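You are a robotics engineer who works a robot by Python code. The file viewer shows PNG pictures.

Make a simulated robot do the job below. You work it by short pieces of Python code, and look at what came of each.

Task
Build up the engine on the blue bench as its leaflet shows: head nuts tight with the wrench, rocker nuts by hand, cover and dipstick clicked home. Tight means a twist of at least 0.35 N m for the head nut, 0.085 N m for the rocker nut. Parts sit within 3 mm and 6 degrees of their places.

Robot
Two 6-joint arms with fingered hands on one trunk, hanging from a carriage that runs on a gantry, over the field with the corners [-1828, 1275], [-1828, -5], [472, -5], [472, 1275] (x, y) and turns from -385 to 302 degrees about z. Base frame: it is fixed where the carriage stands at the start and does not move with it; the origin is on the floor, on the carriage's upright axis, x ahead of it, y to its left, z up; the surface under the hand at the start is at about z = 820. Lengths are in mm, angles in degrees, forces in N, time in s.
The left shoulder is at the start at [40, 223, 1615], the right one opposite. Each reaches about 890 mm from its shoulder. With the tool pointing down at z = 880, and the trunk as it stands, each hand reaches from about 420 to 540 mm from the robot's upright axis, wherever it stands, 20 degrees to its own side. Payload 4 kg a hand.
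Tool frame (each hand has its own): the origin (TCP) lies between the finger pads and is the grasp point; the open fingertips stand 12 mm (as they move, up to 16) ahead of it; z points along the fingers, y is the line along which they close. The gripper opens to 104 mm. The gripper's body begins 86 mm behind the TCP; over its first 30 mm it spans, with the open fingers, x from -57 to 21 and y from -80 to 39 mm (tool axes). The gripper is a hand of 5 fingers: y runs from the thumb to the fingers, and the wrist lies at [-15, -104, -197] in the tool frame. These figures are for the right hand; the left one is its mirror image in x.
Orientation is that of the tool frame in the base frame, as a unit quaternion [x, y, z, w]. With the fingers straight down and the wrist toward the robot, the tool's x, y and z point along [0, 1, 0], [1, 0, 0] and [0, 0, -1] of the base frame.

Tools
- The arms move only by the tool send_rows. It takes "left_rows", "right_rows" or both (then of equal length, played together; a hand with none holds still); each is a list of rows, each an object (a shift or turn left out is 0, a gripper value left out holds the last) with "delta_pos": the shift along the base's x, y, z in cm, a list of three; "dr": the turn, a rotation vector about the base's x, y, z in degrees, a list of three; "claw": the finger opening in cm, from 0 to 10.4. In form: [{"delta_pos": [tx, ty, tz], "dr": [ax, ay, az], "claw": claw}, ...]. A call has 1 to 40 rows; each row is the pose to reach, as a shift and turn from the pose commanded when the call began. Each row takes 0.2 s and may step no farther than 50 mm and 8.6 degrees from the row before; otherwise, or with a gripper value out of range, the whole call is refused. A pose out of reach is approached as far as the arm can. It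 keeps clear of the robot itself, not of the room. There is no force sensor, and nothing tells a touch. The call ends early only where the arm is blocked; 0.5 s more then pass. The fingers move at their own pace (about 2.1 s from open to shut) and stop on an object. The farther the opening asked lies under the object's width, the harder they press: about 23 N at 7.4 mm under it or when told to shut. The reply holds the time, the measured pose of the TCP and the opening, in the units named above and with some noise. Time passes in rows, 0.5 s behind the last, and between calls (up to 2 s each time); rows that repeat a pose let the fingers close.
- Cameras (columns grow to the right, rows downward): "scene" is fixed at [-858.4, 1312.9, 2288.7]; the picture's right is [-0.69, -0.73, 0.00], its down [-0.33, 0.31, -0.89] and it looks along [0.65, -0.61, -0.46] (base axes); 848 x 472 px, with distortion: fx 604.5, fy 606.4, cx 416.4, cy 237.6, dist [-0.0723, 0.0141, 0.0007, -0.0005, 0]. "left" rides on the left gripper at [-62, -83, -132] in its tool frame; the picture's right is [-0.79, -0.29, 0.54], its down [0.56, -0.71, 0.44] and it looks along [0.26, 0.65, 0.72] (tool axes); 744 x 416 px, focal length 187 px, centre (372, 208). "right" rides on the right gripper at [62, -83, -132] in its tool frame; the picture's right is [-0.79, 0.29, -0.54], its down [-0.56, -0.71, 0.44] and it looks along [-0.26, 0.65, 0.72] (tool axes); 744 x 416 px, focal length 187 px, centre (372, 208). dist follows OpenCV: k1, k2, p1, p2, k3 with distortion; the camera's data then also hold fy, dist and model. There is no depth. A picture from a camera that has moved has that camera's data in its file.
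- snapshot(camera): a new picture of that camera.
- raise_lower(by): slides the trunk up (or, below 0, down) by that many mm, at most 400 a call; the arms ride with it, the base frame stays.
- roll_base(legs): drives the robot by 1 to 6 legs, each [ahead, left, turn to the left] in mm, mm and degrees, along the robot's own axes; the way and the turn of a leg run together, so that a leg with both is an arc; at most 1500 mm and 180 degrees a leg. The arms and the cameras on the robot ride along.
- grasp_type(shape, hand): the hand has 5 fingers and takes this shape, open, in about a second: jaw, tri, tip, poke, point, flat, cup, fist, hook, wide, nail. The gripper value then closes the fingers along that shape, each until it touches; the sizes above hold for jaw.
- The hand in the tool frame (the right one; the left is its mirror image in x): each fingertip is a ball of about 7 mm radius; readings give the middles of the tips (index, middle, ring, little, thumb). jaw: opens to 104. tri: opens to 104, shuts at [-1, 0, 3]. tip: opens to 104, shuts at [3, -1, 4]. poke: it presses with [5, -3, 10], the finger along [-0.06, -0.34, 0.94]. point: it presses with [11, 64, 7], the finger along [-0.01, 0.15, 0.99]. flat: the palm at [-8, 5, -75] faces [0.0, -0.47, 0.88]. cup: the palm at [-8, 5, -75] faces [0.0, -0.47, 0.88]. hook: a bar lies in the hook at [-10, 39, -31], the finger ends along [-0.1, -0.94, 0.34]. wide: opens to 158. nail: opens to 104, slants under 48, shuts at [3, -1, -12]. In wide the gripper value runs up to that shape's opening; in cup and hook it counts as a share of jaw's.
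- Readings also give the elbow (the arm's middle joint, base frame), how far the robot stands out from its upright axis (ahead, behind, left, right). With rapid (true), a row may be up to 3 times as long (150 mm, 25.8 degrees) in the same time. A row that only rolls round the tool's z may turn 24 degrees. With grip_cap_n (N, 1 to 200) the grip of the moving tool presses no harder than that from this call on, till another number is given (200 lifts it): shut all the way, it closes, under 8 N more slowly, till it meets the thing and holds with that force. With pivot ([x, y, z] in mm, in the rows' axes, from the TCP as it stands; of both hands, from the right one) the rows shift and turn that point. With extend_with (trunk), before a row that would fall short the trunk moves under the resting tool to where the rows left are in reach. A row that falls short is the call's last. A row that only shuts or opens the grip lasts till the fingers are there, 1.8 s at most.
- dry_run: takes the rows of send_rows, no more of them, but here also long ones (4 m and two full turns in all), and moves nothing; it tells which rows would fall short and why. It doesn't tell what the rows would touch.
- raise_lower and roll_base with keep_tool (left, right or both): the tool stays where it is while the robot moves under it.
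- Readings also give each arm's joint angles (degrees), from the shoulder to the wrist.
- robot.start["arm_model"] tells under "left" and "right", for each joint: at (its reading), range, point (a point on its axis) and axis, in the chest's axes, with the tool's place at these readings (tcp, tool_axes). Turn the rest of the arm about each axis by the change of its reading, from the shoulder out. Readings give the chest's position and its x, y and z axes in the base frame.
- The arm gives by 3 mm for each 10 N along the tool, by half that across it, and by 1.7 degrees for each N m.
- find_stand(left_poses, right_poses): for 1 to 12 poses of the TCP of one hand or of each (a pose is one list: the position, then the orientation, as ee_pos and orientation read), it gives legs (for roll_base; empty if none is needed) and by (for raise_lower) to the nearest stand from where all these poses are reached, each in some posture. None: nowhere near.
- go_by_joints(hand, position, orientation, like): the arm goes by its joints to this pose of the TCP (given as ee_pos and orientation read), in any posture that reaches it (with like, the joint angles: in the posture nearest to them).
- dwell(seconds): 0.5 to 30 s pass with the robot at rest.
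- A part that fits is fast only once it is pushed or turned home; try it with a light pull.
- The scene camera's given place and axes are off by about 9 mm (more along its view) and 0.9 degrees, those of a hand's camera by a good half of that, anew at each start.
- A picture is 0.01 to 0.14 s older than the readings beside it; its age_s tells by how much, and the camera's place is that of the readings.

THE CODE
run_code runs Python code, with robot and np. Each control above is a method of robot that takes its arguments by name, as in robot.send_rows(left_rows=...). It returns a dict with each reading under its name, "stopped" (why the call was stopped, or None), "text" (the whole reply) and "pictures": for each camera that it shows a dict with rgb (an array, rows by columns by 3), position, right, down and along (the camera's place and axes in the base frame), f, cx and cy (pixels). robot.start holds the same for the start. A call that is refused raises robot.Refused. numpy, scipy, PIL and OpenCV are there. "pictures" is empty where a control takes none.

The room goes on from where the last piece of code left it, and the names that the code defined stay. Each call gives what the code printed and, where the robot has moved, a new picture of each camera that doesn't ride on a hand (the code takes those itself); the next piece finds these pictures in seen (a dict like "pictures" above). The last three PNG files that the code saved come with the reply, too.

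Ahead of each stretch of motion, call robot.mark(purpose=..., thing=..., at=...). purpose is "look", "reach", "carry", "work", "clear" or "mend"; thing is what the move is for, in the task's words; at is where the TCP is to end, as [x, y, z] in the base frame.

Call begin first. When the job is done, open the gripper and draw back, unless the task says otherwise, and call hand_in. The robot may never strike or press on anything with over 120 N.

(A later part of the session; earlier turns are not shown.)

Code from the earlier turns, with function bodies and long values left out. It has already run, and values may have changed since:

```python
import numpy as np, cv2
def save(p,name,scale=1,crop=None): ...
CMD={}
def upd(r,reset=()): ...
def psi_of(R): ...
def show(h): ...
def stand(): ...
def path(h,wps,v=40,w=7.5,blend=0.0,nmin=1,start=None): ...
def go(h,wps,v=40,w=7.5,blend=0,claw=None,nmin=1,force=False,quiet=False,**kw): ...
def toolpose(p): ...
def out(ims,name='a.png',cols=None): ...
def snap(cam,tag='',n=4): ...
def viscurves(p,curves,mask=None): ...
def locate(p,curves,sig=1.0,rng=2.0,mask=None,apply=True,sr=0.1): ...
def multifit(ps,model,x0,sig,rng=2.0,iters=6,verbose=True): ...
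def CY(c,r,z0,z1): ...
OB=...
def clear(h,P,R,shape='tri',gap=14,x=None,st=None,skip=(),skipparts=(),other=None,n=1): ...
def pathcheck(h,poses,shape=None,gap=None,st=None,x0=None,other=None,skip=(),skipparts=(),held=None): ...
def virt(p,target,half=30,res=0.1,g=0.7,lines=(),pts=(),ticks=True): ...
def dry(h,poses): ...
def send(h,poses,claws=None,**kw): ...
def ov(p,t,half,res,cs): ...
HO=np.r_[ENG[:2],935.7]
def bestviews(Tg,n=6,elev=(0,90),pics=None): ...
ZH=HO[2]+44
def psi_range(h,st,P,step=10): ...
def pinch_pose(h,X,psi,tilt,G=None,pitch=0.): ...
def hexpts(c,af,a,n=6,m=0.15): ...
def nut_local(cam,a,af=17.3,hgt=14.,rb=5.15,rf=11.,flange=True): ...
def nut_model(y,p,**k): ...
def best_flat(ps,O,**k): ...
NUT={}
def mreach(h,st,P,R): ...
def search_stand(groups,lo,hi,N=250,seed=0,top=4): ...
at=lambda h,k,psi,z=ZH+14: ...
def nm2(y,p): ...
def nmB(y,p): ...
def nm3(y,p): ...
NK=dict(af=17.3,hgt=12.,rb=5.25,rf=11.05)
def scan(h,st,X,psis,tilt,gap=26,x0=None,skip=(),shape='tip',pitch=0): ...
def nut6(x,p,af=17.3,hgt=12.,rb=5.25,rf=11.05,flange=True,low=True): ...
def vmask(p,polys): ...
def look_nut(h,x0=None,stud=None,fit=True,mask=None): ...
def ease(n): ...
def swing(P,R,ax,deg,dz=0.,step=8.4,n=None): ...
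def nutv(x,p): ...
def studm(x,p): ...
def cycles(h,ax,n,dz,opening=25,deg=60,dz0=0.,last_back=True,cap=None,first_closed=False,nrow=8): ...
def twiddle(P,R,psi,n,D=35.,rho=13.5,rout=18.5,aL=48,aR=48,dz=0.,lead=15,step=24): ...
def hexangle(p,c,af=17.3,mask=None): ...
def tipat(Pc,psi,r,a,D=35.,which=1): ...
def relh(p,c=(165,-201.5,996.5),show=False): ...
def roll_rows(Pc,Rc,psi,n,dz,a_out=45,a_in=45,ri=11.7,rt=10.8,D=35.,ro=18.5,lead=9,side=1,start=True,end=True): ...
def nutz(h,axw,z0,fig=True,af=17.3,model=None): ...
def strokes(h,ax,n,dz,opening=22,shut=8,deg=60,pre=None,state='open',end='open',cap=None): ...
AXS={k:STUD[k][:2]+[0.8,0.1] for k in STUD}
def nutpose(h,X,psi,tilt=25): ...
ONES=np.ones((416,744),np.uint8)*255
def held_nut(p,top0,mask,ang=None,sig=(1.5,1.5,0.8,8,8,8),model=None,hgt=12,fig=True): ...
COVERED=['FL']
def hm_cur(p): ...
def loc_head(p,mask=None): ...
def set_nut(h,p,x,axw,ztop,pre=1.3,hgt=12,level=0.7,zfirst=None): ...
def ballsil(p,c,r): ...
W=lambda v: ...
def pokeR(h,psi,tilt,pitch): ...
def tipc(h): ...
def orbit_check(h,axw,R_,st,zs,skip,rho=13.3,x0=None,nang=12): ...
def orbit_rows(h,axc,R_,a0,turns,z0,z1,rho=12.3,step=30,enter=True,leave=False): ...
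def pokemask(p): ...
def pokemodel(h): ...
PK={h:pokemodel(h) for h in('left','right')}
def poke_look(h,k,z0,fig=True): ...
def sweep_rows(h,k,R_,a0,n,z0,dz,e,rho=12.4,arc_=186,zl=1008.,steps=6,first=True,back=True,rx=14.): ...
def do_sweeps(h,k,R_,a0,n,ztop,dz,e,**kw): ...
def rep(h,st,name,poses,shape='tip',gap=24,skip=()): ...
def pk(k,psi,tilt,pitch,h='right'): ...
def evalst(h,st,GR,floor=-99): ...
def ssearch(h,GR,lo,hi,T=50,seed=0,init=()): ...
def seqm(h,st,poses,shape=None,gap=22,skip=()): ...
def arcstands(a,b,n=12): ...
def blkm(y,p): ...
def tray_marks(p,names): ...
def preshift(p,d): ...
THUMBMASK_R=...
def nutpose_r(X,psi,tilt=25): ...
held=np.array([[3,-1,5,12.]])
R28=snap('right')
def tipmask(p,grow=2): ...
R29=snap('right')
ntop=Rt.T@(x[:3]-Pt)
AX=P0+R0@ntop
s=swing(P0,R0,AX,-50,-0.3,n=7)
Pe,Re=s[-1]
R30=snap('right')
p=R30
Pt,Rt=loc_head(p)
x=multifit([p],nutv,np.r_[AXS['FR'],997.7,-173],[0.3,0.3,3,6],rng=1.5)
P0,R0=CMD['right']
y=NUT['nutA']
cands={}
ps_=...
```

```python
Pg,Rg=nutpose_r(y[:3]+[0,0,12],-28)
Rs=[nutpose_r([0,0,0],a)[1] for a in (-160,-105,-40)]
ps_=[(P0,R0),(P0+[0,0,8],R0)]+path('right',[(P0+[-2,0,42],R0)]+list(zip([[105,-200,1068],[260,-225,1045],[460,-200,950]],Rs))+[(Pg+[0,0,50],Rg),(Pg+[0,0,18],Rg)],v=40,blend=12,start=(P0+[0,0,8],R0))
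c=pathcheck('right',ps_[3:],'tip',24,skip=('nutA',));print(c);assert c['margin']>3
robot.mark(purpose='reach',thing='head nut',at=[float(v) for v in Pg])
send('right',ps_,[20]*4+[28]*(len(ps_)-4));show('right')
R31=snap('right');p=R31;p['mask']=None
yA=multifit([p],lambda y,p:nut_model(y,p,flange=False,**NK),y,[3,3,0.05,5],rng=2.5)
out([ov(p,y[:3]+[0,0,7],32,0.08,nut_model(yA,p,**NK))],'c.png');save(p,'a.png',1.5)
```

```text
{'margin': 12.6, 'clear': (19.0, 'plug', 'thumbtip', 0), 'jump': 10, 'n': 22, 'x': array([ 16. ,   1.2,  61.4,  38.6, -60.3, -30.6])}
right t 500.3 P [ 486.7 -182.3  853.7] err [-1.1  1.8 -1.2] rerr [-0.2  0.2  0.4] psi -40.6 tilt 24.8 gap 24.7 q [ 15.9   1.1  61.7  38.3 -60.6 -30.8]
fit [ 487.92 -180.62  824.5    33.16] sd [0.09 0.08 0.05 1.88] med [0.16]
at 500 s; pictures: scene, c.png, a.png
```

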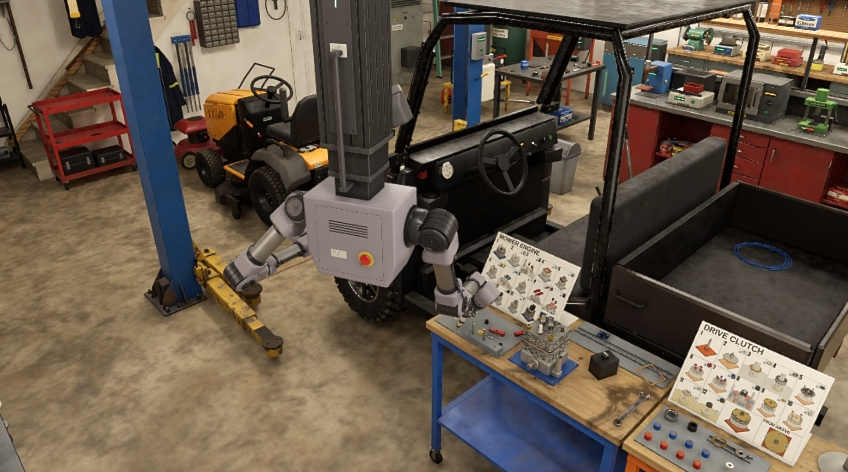

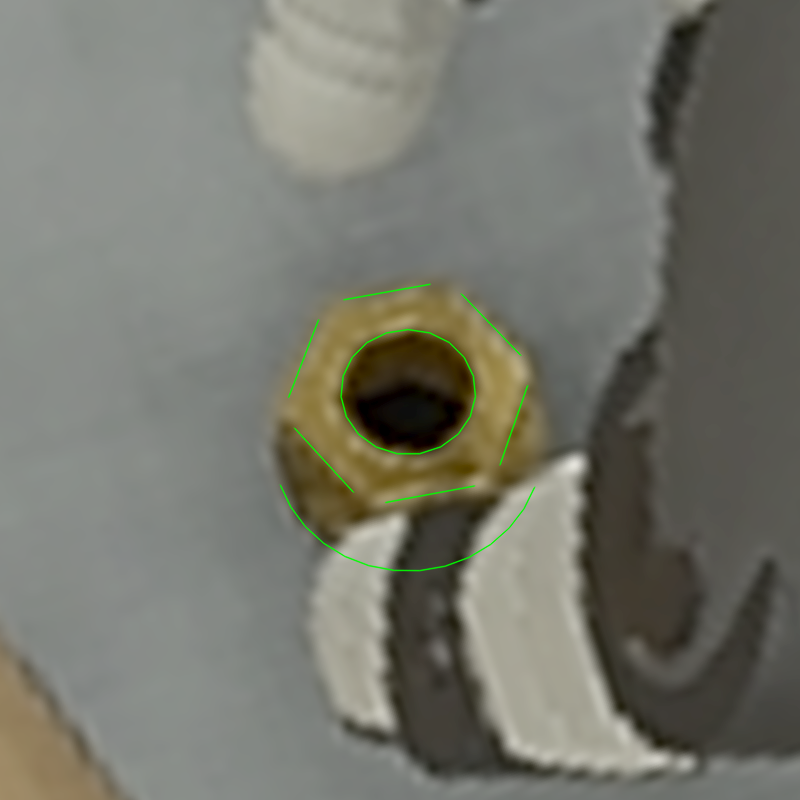

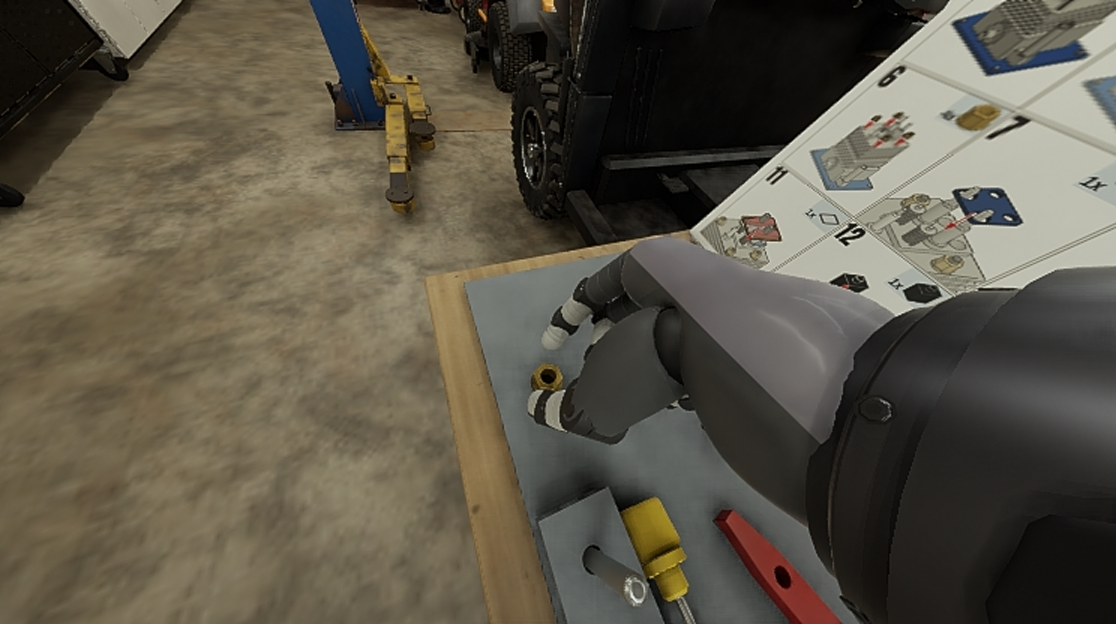

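```python
p=R31;preshift(p,[1.3,-0.3,0.5])
Pt,Rt=locate(p,tray_marks(p,['nutA','rk1']),sig=1.0,rng=2.0,mask=ONES,sr=0.15)
e=Pt-p['cmd'][0]
GR_=np.array([3.2,-0.9,2.0])
Pg,Rg=nutpose_r(y[:3]+[0,0,12],-29)
Q=Rt@p['cmd'][1].T;Rg2=Q.T@Rg
print(Pg-e-CMD['right'][0])
go('right',[(Pg-e,Rg2)],v=10)
R32=snap('right');p=R32;preshift(p,e-(p['meas'][0]-p['cmd'][0]))
Pt,Rt=locate(p,tray_marks(p,['nutA','rk1']),sig=1.0,rng=2.0,mask=ONES,sr=0.15)
print('top in tool',Rt.T@(y[:3]+[0,0,12]-Pt),p['tips'][[0,4]])
out([virt(p,y[:3]+[0,0,7],half=32,res=0.08,lines=[u for u,_ in tray_marks(p,['nutA'])]+[(ballsil(p,Pt+Rt@t,7),(255,0,0)) for t in p['tips'][[0,4]]])],'c.png')
```

```text
fit [-0.21  0.24  0.48 -0.01  0.02  0.01] sd [0.48 0.4  0.29 0.13 0.12 0.06] n 79 / 80 med 0.15
tool by camera [ 488.  -182.2  854.5] minus reading [1.3 0.1 0.8] minus cmd [ 0.2  1.9 -0.4]
[ -0.4  -2.2 -17.6]
right t 501.3 P [ 486.1 -184.4  838. ] err [-1.3  1.9  0.7] rerr [-0.2 -0.1  0.3] psi -42.0 tilt 25.2 gap 25.1 q [ 17.6   1.4  55.7  40.6 -56.6 -33.1]
fit [-0.41  0.15  1.13 -0.05  0.07 -0.  ] sd [0.45 0.37 0.27 0.13 0.12 0.06] n 80 / 80 med 0.12
tool by camera [ 488.2 -184.6  837.5] minus reading [ 2.1 -0.2 -0.5] minus cmd [0.8 1.7 0.2]
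top in tool [ 2.7 -1.5  2.5] [[  7.   18.6   3.6]
 [ -0.1 -21.9   3. ]]
at 501 s; pictures: scene, c.png
```

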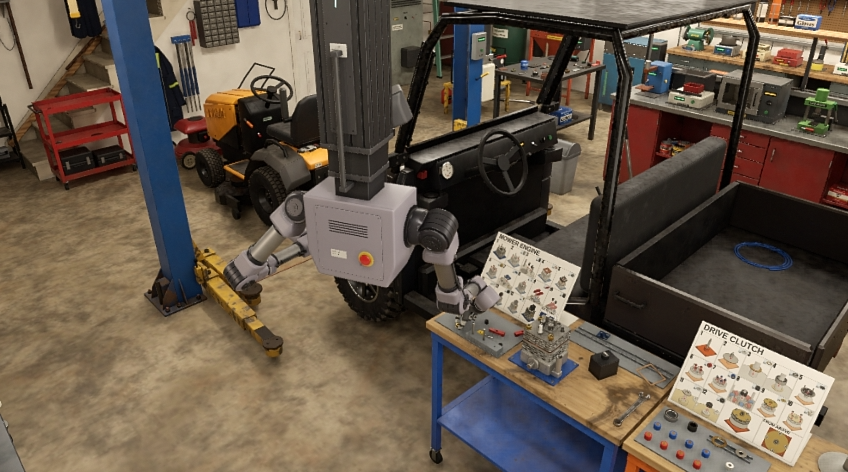

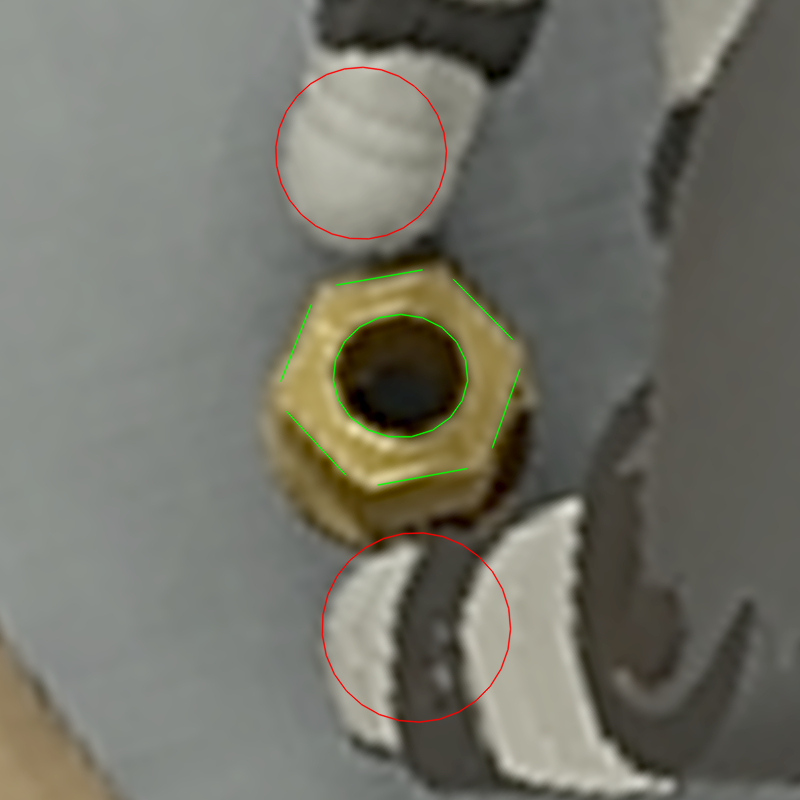

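```python
P,R=CMD['right'];d=Rt@np.array([-0.3,-0.5,0.4])
send('right',[(P+d,R)]*3,[0,0,0],grip_cap_n=8);show('right')
R33=snap('right');x,top,Rl=held_nut(R33,np.array([3.0,-0.9,2.0]),THUMBMASK_R)
OB.pop('nutA',None)
P0,R0=CMD['right'];GR_=top.copy()
psi=-55;P1,R1=nutpose_r(np.r_[AXS['BR'],996.3+12+7],psi);cands={}
for pm in (-55,-75):
  for nm,wp in (('a',[[440,-215,960],[250,-300,1070],[85,-305,1072]]),('b',[[440,-215,960],[230,-325,1050],[90,-330,1040]])):
    Rm_=nutpose_r([0,0,0],pm)[1]
    ps_=[(P0+[0,0,6],R0)]+path('right',[(P0+[0,0,60],R0),(wp[0],R0),(wp[1],Rm_),(wp[2],Rm_),(P1+[-3,-3,16],R1),(P1,R1)],v=38,blend=14,start=(P0+[0,0,6],R0))
    c=pathcheck('right',ps_,'tip',12,held=held,skip=('tray','table','studBR'));print(pm,nm,c,dry('right',ps_)[0]);cands[pm,nm]=ps_
```

```text
right t 502.8 P [ 486.5 -184.7  836.6] err [-0.4  1.3 -0.2] rerr [-0.2  0.3  0.3] psi -42.0 tilt 25.0 gap 13.5 q [ 17.6   1.4  55.9  40.2 -56.7 -32.8]
fit [ 488.18 -181.55  835.99   -0.48   -2.35  -24.24] sd [0.3  0.21 0.7  0.93 1.   2.29] med [0.14]
top in tool [ 2.9 -1.   2. ] foot [ 488.7 -181.7  824. ]
-55 a {'margin': 12.9, 'clear': (10.5, 'pedR', 'held', 18), 'jump': 10, 'n': 19, 'x': array([ -7.7,  61.4,  73.9,  98.9, -50.8, -20.1])} True
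-55 b {'margin': 12.9, 'clear': (10.5, 'pedR', 'held', 17), 'jump': 10, 'n': 18, 'x': array([ -7.7,  61.4,  73.9,  98.9, -50.8, -20.1])} True
-75 a {'margin': 12.9, 'clear': (10.5, 'pedR', 'held', 19), 'jump': 20, 'n': 20, 'x': array([ -7.7,  61.4,  73.9,  98.9, -50.8, -20.1])} True
-75 b {'margin': 12.9, 'clear': (10.5, 'pedR', 'held', 18), 'jump': 14, 'n': 19, 'x': array([ -7.7,  61.4,  73.9,  98.9, -50.8, -20.1])} True
at 503 s; pictures: scene, a.png
```

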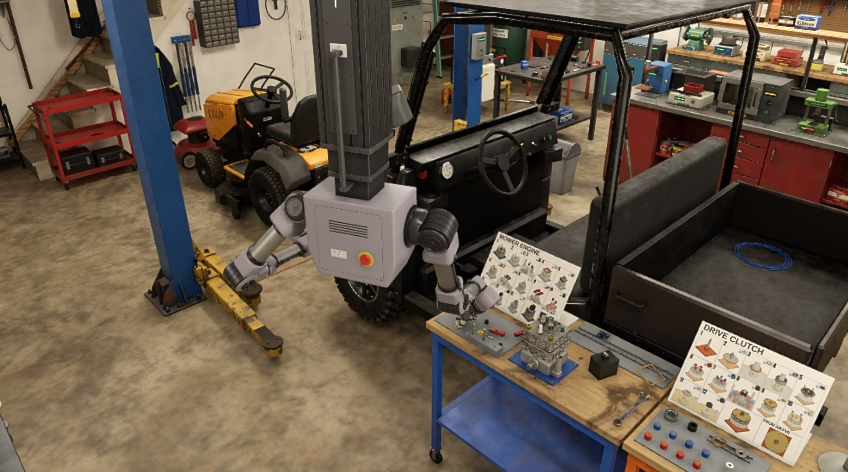

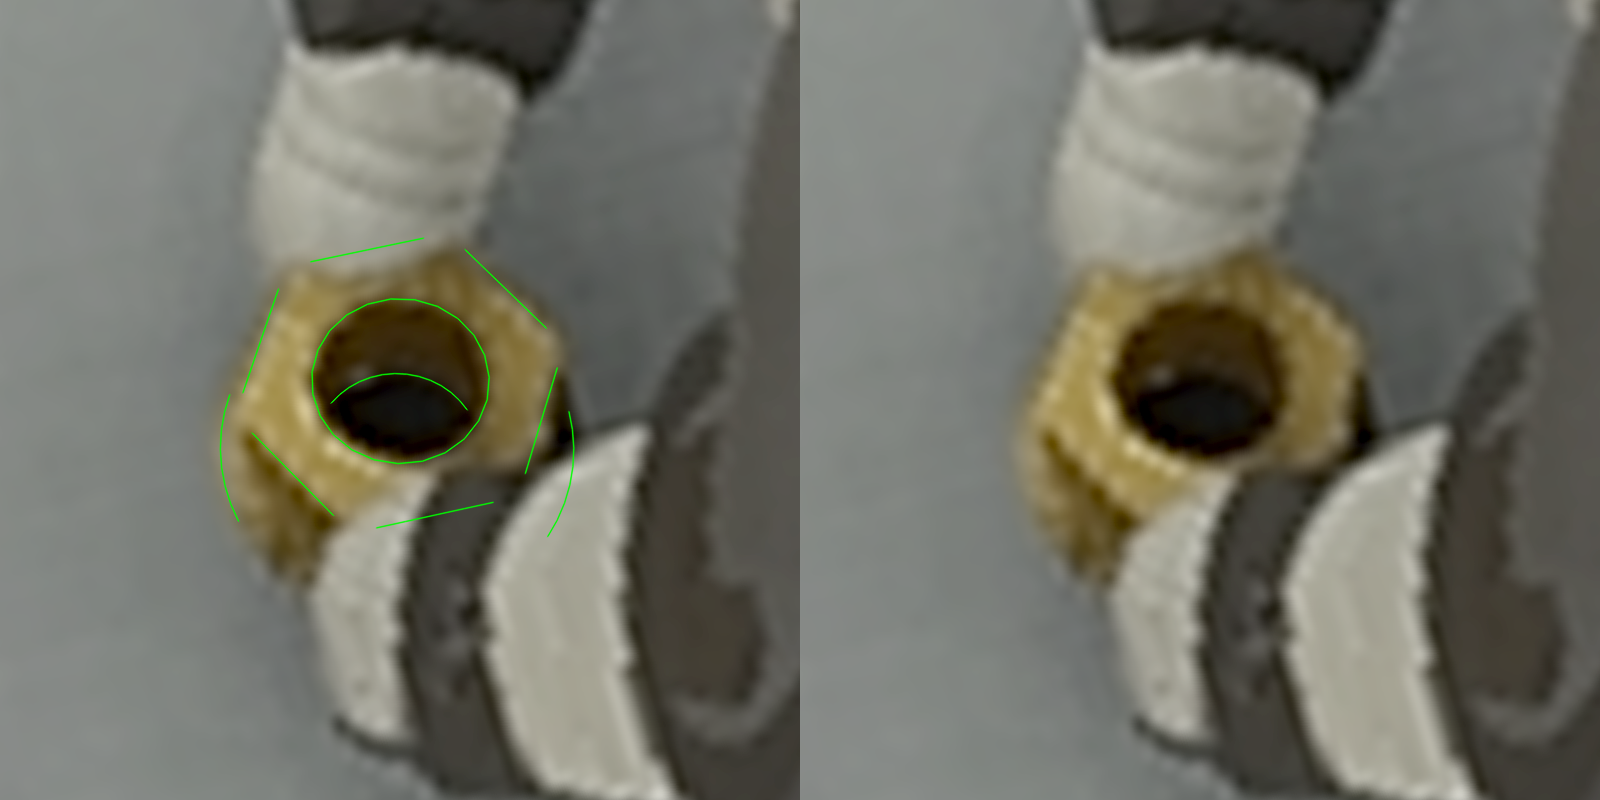

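```python
ps_=cands[-55,'a'];c=pathcheck('right',ps_[:-2],'tip',12,held=held,skip=('tray','table','studBR'));print(c);assert c['clear'][0]>14
robot.mark(purpose='carry',thing='head nut',at=[float(v) for v in P1-[0,0,18]])
send('right',ps_);show('right')
R34=snap('right');p=R34;preshift(p,[0.3,-0.5,0.5])
Pt,Rt=loc_head(p)
x,top,Rl=held_nut(p,top,THUMBMASK_R)
out([ov(p,HO+[0,-10,50],90,0.2,viscurves(p,hm_cur(p),tipmask(p)))],'b.png')
```

```text
{'margin': 12.9, 'clear': (13.4, 'rstudR', 'held', 16), 'jump': 10, 'n': 17, 'x': array([ -7.1,  64.6,  77.1,  99. , -51.7, -15.4])}
Traceback (most recent call last):
  File "code277", line 1, in <module>
    ps_=cands[-55,'a'];c=pathcheck('right',ps_[:-2],'tip',12,held=held,skip=('tray','table','studBR'));print(c);assert c['clear'][0]>14
                                                                                                                       ^^^^^^^^^^^^^^^^
AssertionError
at 503 s; pictures: none, as the robot has not moved
```

```python
robot.mark(purpose='carry',thing='head nut',at=[float(v) for v in P1-[0,0,18]])
send('right',ps_);show('right')
R34=snap('right');p=R34;preshift(p,[0.3,-0.5,0.5])
Pt,Rt=loc_head(p)
x,top,Rl=held_nut(p,top,THUMBMASK_R)
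out([ov(p,HO+[0,-10,50],90,0.2,viscurves(p,hm_cur(p),tipmask(p)))],'b.png')
```

```text
right t 507.3 P [  65.3 -274.  1014.1] err [-0.9  1.7 -1.8] rerr [0.  0.1 0.3] psi -67.7 tilt 25.0 gap 10.9 q [ -8.1  61.5  74.   99.1 -50.7 -20.4]
fit [ 1.26  0.72 -0.01  0.01 -0.11 -0.05] sd [0.39 0.41 0.31 0.11 0.11 0.08] n 106 / 119 med 0.19
tool by camera [  66.7 -273.6 1015. ] minus reading [1.4 0.4 0.9] minus cmd [ 0.5  2.1 -0.9]
fit [  69.52 -270.35 1014.04   -2.06   -4.34  -55.82] sd [0.21 0.31 0.73 0.83 0.91 2.66] med [0.17]
top in tool [ 3.1 -1.7  2.6] foot [  70.4 -270.8 1002.1]
at 507 s; pictures: scene, a.png, b.png
```

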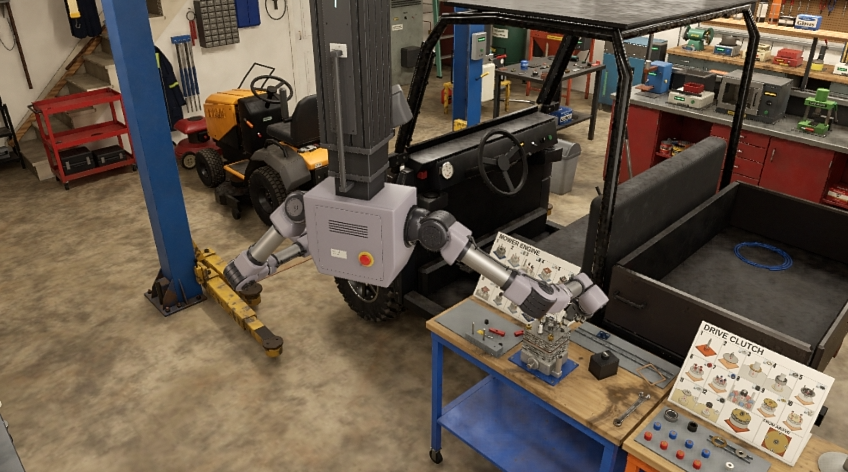

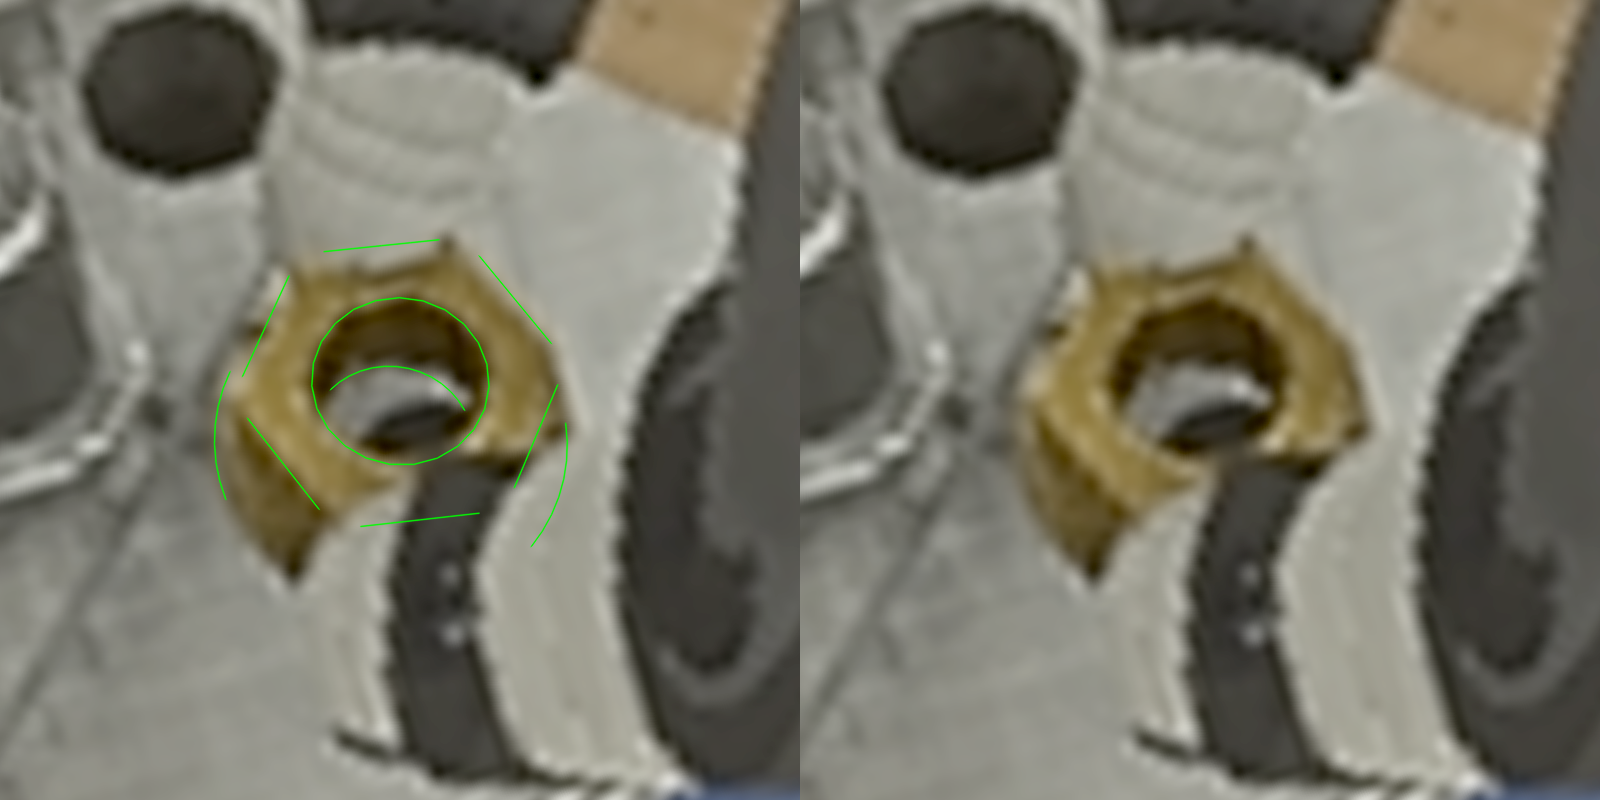

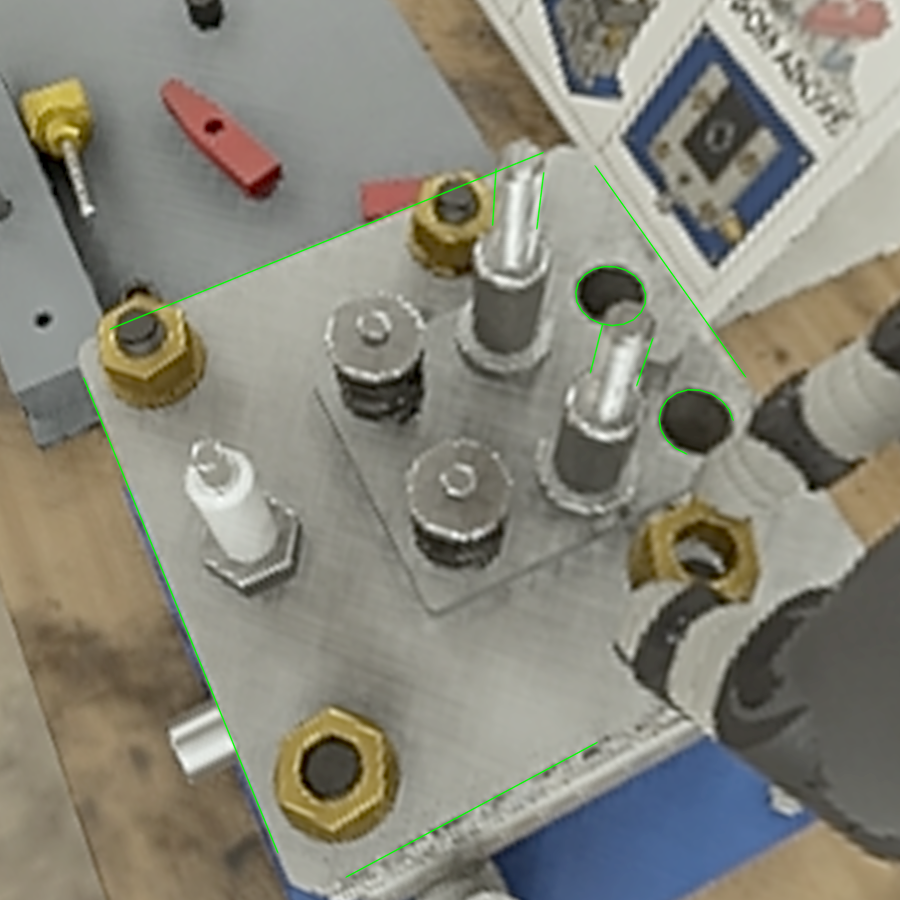

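```python
xx=x.copy();xx[3:5]*=0.6
ps_=set_nut('right',R34,xx,AXS['BR'],997.9,pre=1.3,level=0.9);print([(P-CMD['right'][0]).round(1).tolist() for P,_ in ps_])
ps_=[(ps_[0][0]+[0,0,1.8],ps_[0][1]),(ps_[0][0]+[0,0,1.2],ps_[0][1])]+ps_
print(pathcheck('right',ps_,'tip',12,skip=('studBR','head')))
send('right',ps_);show('right')
R35=snap('right');p=R35;preshift(p,[1.0,0.2,0.8]);Pt,Rt=loc_head(p)
p['mask']=THUMBMASK_R;x=multifit([p],nutv,np.r_[AXS['BR'],997.9,-54],[0.4,0.4,3,6],rng=1.5);print('top in tool',Rt.T@(x[:3]-Pt))
out([virt(p,x[:3]-[0,0,3],half=24,res=0.06,lines=[u for u,_ in nutv(x,p)]),virt(p,x[:3]-[0,0,3],half=24,res=0.06)],'a.png')
```

```text
[[-0.6, -3.0, -1.9], [-0.6, -3.0, -4.9], [-0.6, -3.0, -7.9], [-0.6, -3.0, -10.9], [-0.6, -3.0, -13.1], [-0.6, -3.0, -15.2], [-0.6, -3.0, -17.4]]
{'margin': 59.6, 'clear': (7.5, 'plat', 'indextip', 8), 'jump': 6, 'n': 9, 'x': array([ -3.8,  57.3,  71.2,  91.4, -53.9, -19.2])}
right t 509.3 P [  63.7 -276.1  996.2] err [-1.8  2.5 -2.3] rerr [0.  0.1 0.3] psi -68.2 tilt 23.8 gap 10.9 q [ -4.2  57.5  71.4  91.6 -53.8 -19.3]
fit [-0.64  1.09  0.49  0.   -0.02 -0.02] sd [0.34 0.36 0.27 0.1  0.11 0.07] n 105 / 123 med 0.17
tool by camera [  66.2 -276.6  998.3] minus reading [ 2.5 -0.5  2.1] minus cmd [ 0.6  2.  -0.2]
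fit [  68.73 -273.3   997.78  -53.77] sd [0.17 0.31 0.81 2.26] med [0.1]
top in tool [ 3.1 -1.9  2.1]
at 509 s; pictures: scene, a.png
```

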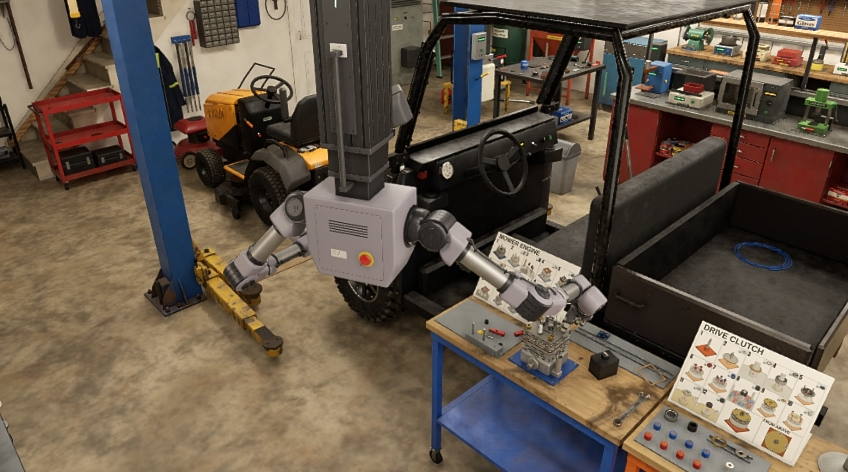

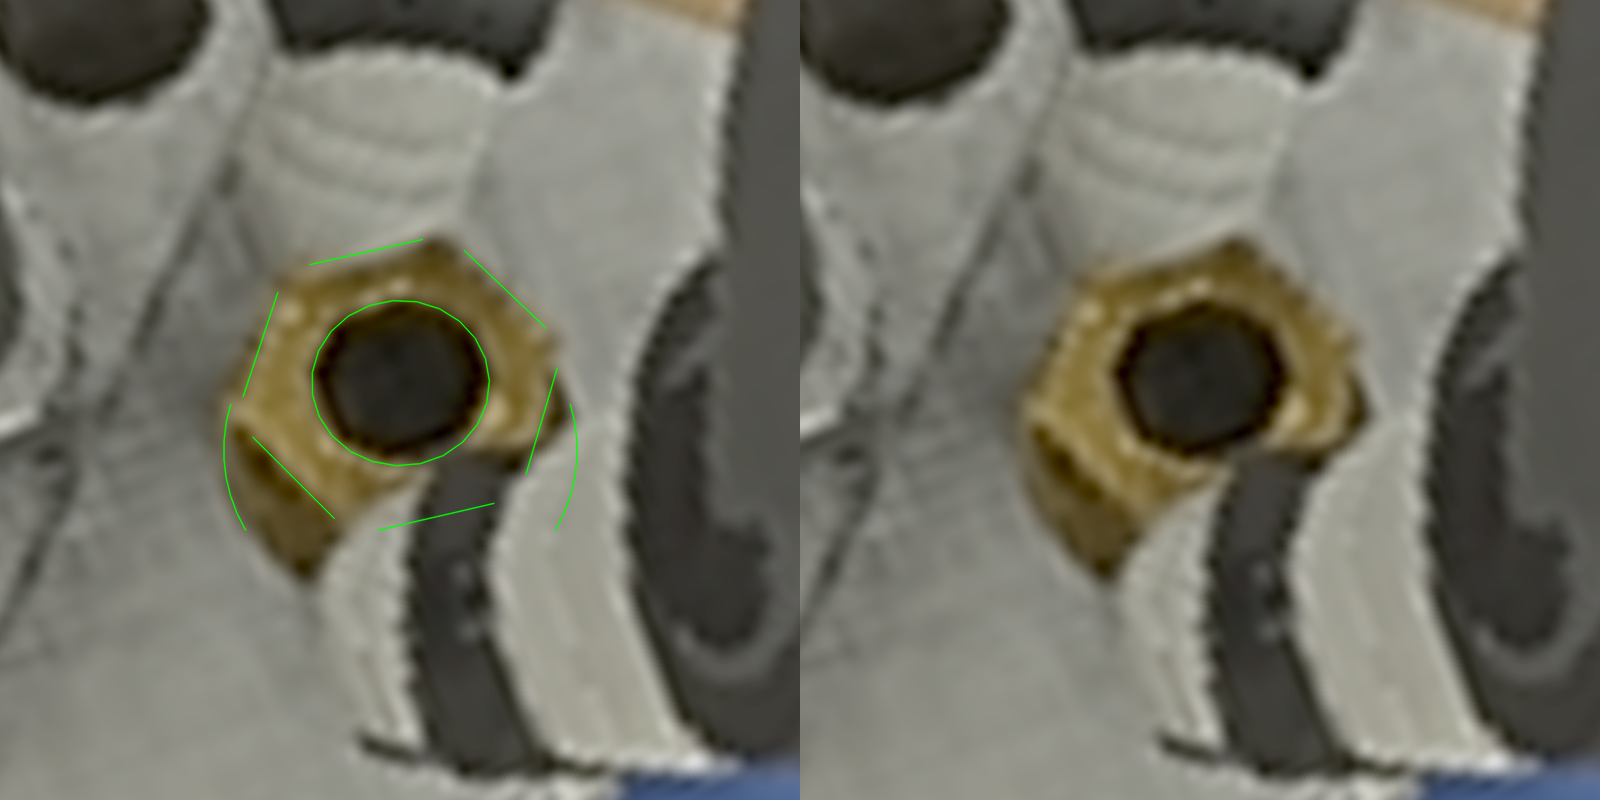

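```python
P0,R0=CMD['right'];ntop=Rt.T@(x[:3]-Pt);AX=P0+R0@ntop
robot.mark(purpose='work',thing='head nut',at=[float(v) for v in P0])
s=swing(P0-[0,0,0.7],R0,AX,-58,-0.2,n=8);s=[(P+np.array([1.1,0.5,0])*(i+1)/8,R) for i,(P,R) in enumerate(s)];Pe,Re=s[-1]
print(pathcheck('right',s,'tip',13,skip=('studBR','head')),clear('right',Pe+[0,0,3],Re,'tip',22,skip=('studBR','head')))
send('right',s+[(Pe+[0,0,2.0],Re),(Pe+[0,0,3.6],Re)]);show('right')
R36=snap('right');p=R36;preshift(p,[0,-0.5,0.8]);Pt,Rt=loc_head(p)
p['mask']=THUMBMASK_R;x=multifit([p],nutv,np.r_[AXS['BR'],997.7,-110],[0.3,0.3,3,6],rng=1.5);print('top in tool',Rt.T@(x[:3]-Pt))
out([virt(p,x[:3]-[0,0,3],half=24,res=0.06,lines=[u for u,_ in nutv(x,p)]),virt(p,x[:3]-[0,0,3],half=24,res=0.06)],'a.png')
```

```text
{'margin': 40.7, 'clear': (7.4, 'plat', 'indextip', 0), 'jump': 19, 'n': 8, 'x': array([-24.9,  52.7,  94.3,  22. , -39.8,  90.7])} (8.2, 'valveR', 'thumb')
right t 511.8 P [  65.6 -272.1  998.2] err [ 0.5  2.3 -3. ] rerr [-0.1  0.3  0.1] psi -126.3 tilt 23.5 gap 11.0 q [-25.8  53.5  94.9  21.6 -39.7  91.7]
fit [ 0.28 -0.12  0.7   0.   -0.12  0.06] sd [0.23 0.34 0.16 0.1  0.07 0.07] n 111 / 123 med 0.2
tool by camera [  64.8 -272.7  999.4] minus reading [-0.8 -0.6  1.2] minus cmd [-0.3  1.7 -1.8]
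fit [  68.86 -273.35  997.51 -106.83] sd [0.15 0.24 0.69 2.44] med [0.19]
top in tool [ 2.6 -1.5  3.4]
at 512 s; pictures: scene, a.png
```

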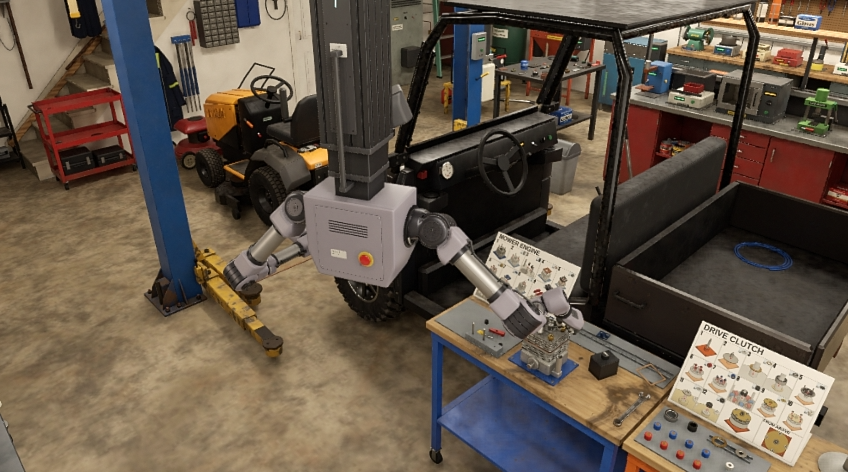

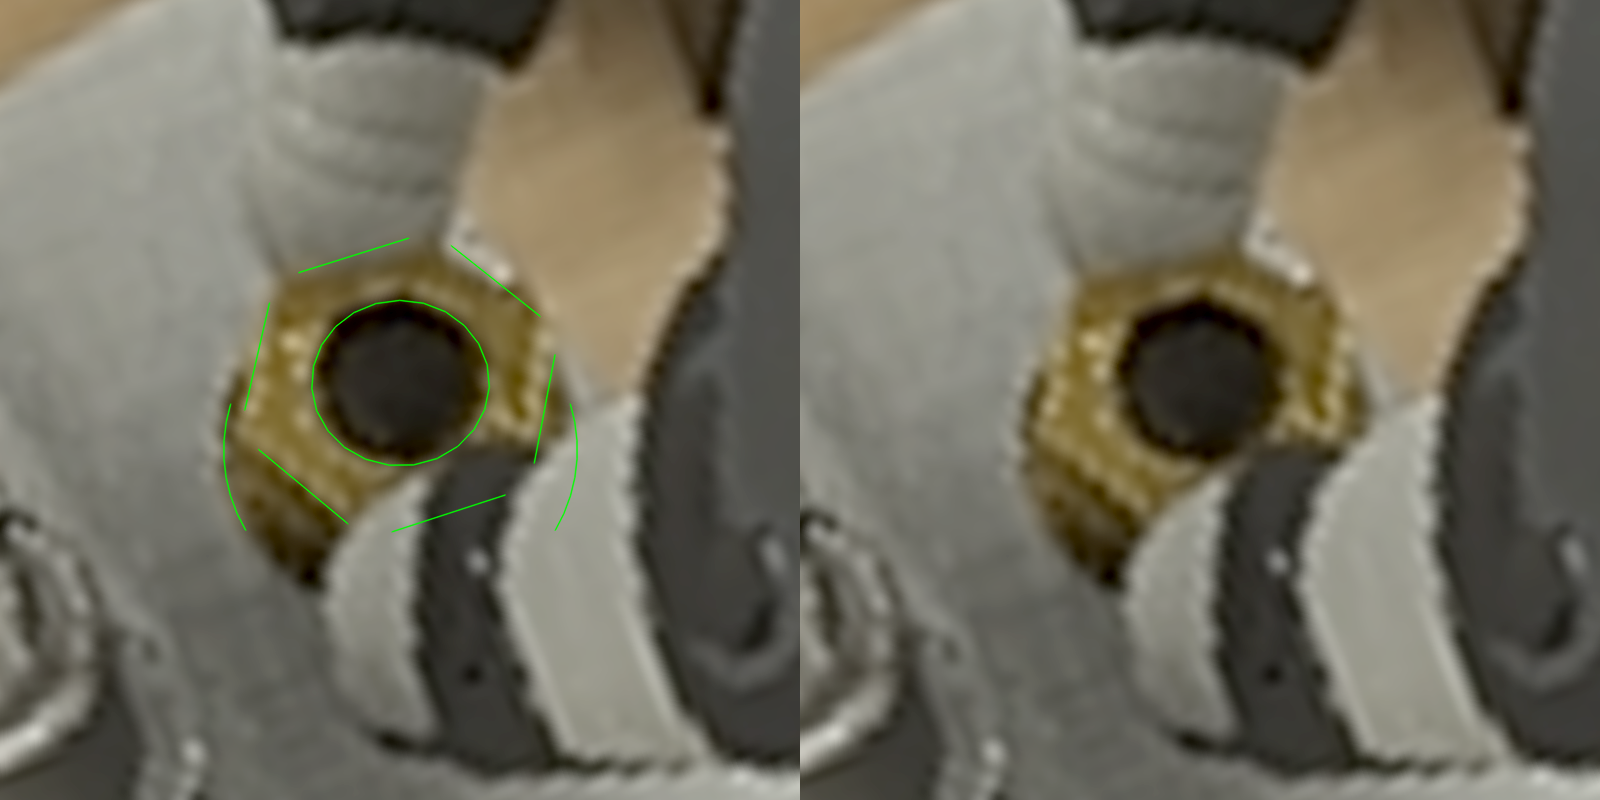

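```python
COVERED.append('BR');OB['nutBR']=CY(AXS['BR'],11,ZH,998)
def sweeps2(h,axc,R_,a0,arc_,n,ztop,dz,e,rho=12.5,ell=1.3,zl=1008.,step=31,re=16.,rl=19.,dtip=1.2):
    """starts and ends beside the nut on the exit side"""
    t=R_@tipc(h);u=psi_of(R_);a1=a0-arc_;k=int(np.ceil(arc_/step));S_=[]
    def at(r,a,z): return (np.r_[axc+r*np.array([np.cos(np.radians(a)),np.sin(np.radians(a))]),z]-t-e,R_)
    for i in range(n):
        z=ztop-dtip+dz*i
        o=[at(15.5,a1-8,z+5),at(8,a1,zl-1),at(8,a0+10,zl+1),at(re+0.7,a0+10,(zl+z)/2+1.5),at(re,a0+10,z+0.5)]
        o+=[at(rho-ell*np.cos(np.radians(a-u))**2,a,z+dz*j/k) for j,a in enumerate(np.linspace(a0,a1,k+1))]
        S_.append(o)
    S_[-1]=S_[-1]+[at(16,a1-8,z+dz),at(rl,a1-8,z+dz)]
    return S_
def run_sweeps(h,S_):
    ch=[]
    for s in S_+[None]:
        if s is None or len(ch)+len(s)>40:
            r=send(h,ch);ch=[]
            if r.get('stopped'): break
        if s is not None: ch+=s
    show(h)
RKR=pokeR('right',-85,6,10)
S_=sweeps2('right',AXS['BR'],RKR,-42,142,1,991.8,0,np.zeros(3))
rep('right',stand(),'BR',S_[0],shape=PK['right'],skip=('studBR','head','nutBR'));rep('right',stand(),'BR',S_[0],shape=PK['right'],skip=('studBR','head','nutBR','plat'))
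P0,R0=CMD['right']
Pq=np.r_[AXS['BR']+[-22,0],1026]
ps_=[(P0,R0),(P0+[-0.5,0,8],R0)]+path('right',[(Pq,RKR)],v=20,start=(P0+[-0.5,0,8],R0))
print(pathcheck('right',ps_,'tip',21,skip=('studBR','head','nutBR')))
send('right',ps_,[21]*len(ps_));upd(robot.grasp_type(shape='poke',hand='right'))
eR=np.array([-0.2,1.7,-0.7])
Pa=np.r_[AXS['BR']+[-20,2],997.7+1]-RKR@tipc('right')-eR
send('right',path('right',[(Pa,RKR)],v=12));show('right')
R37,x=poke_look('right','BR',997.7)
Pt,Rt=toolpose(R37);out([virt(R37,np.r_[AXS['BR'],995],half=40,res=0.1,lines=[ballsil(R37,Pt+Rt@tipc('right'),7)])],'b.png')
```

```text
BR m 34 [-31.  55.  89.  16. -16.  55.] (-0.2, 'plat', 'indextip')
BR m 34 [-31.  55.  89.  16. -16.  55.] (2.7, 'valveR', 'thumb')
{'margin': 28.9, 'clear': (8.7, 'valveR', 'thumb', 0), 'jump': 4, 'n': 10, 'x': array([-37.1,  63.2,  91.5,   4.3, -13.9,  76.3])}
right t 518.4 P [  42.4 -271.2 1001.2] err [-1.4  2.  -0.7] rerr [0.2 0.1 0.1] psi -85.4 tilt 11.4 gap 0.0 q [-32.1  57.1  89.6  15.1 -15.2  58.8]
fit [ 0.52 -0.79  1.28  0.23 -0.13 -0.05] sd [0.27 0.27 0.29 0.1  0.08 0.07] n 109 / 136 med 0.29
tool by camera [  43.3 -271.5 1001.9] minus reading [ 0.9 -0.3  0.7] minus cmd [-0.5  1.7  0.1]
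fit [  68.86 -273.34  998.1    15.26] sd [0.06 0.15 0.2  1.84] med [0.19]
tip rel nut [-20.3   2.1   1.4] [4.8, -0.1, 2.5]
at 518 s; pictures: scene, a.png, b.png
```

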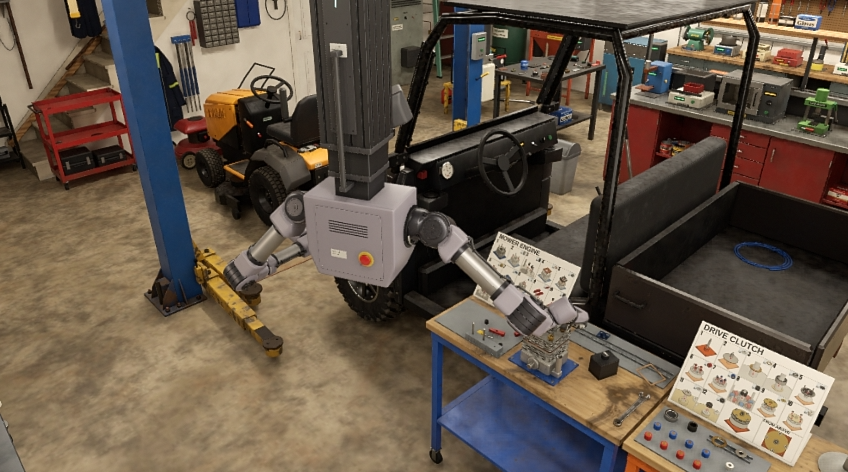

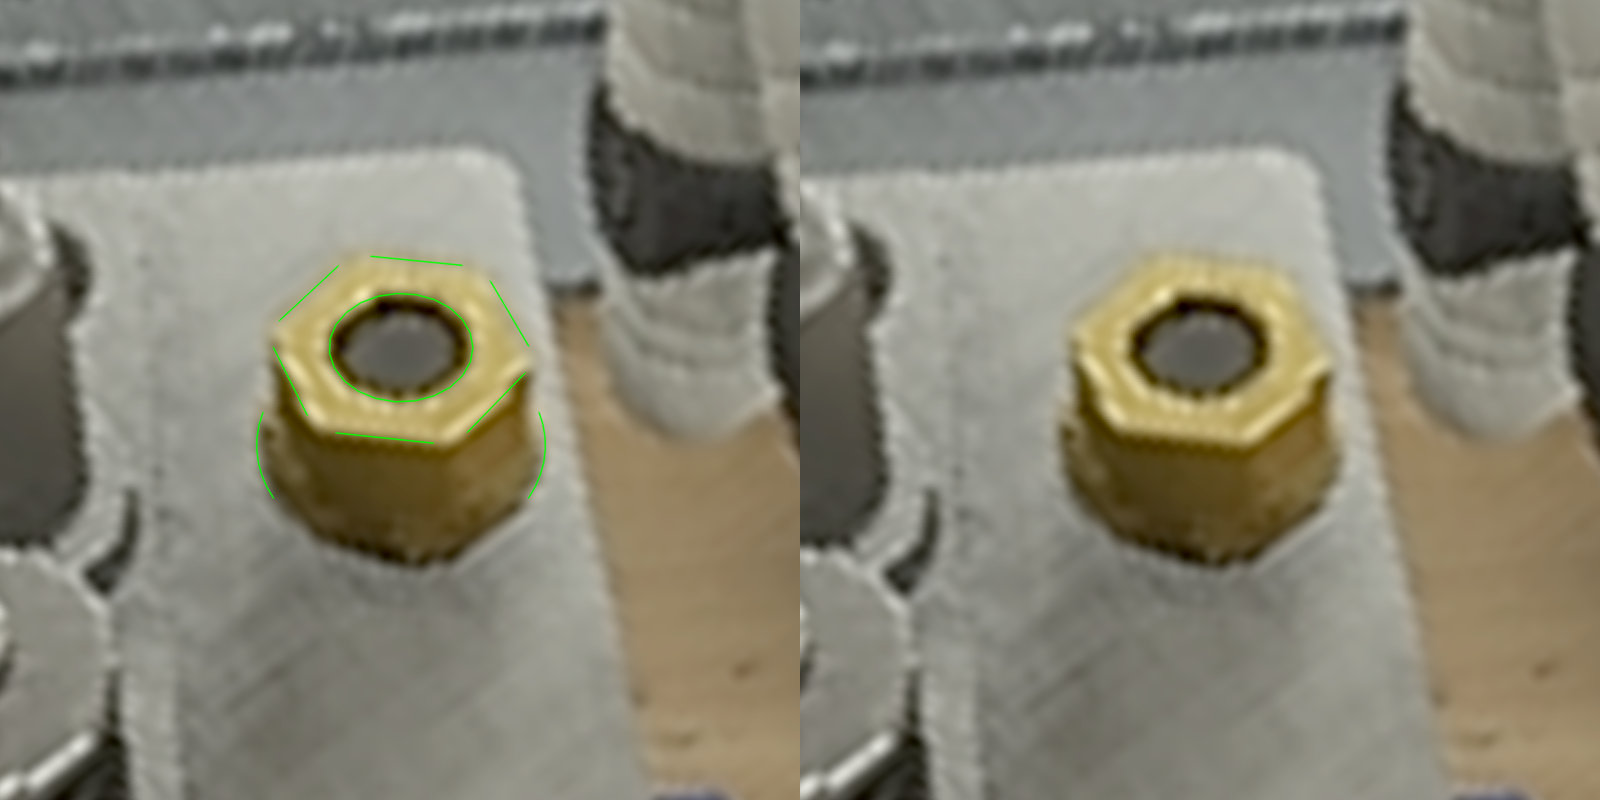

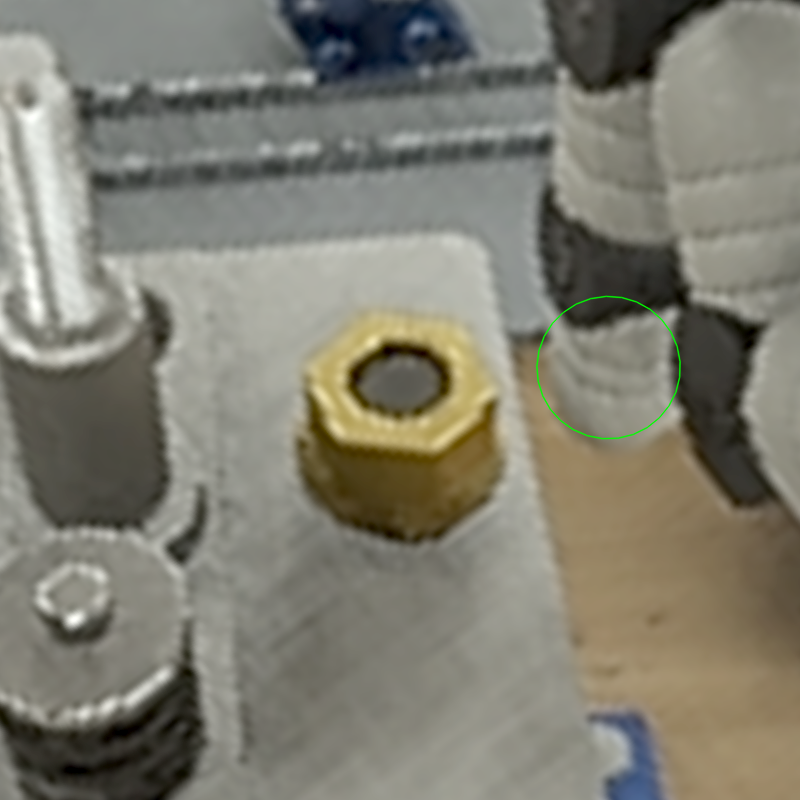

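```python
eR=np.array([-0.8,1.7,-0.3])
robot.mark(purpose='work',thing='head nut',at=[float(v) for v in np.r_[AXS['BR'],992]])
S_=sweeps2('right',AXS['BR'],RKR,-40,146,3,998.0,-0.33,eR)
print(pathcheck('right',sum(S_,[]),PK['right'],skip=('studBR','head','nutBR')))
run_sweeps('right',S_)
R38,x=poke_look('right','BR',997)
```

```text
{'margin': 34.0, 'clear': (2.3, 'rstudR', 'thumb', 3), 'jump': 5, 'n': 35, 'x': array([-31.3,  55.9,  89.7,  15.1, -15.8,  57.6])}
right t 525.7 P [  43.8 -269.   999.5] err [-2.2  1.6  0.9] rerr [-0.   0.1  0.1] psi -85.4 tilt 11.6 gap 0.0 q [-31.8  56.1  89.6  14.2 -15.4  58.6]
fit [ 1.44 -1.18 -0.99  0.12  0.01  0.06] sd [0.28 0.26 0.35 0.12 0.09 0.08] n 99 / 131 med 0.37
tool by camera [  45.8 -271.4  996.3] minus reading [ 2.  -2.4 -3.2] minus cmd [-0.2 -0.7 -2.3]
fit [  69.03 -273.4   997.31   18.7 ] sd [0.07 0.15 0.19 2.23] med [0.18]
tip rel nut [-18.    2.3  -3.5] [4.8, -0.1, 2.5]
at 526 s; pictures: scene, a.png
```

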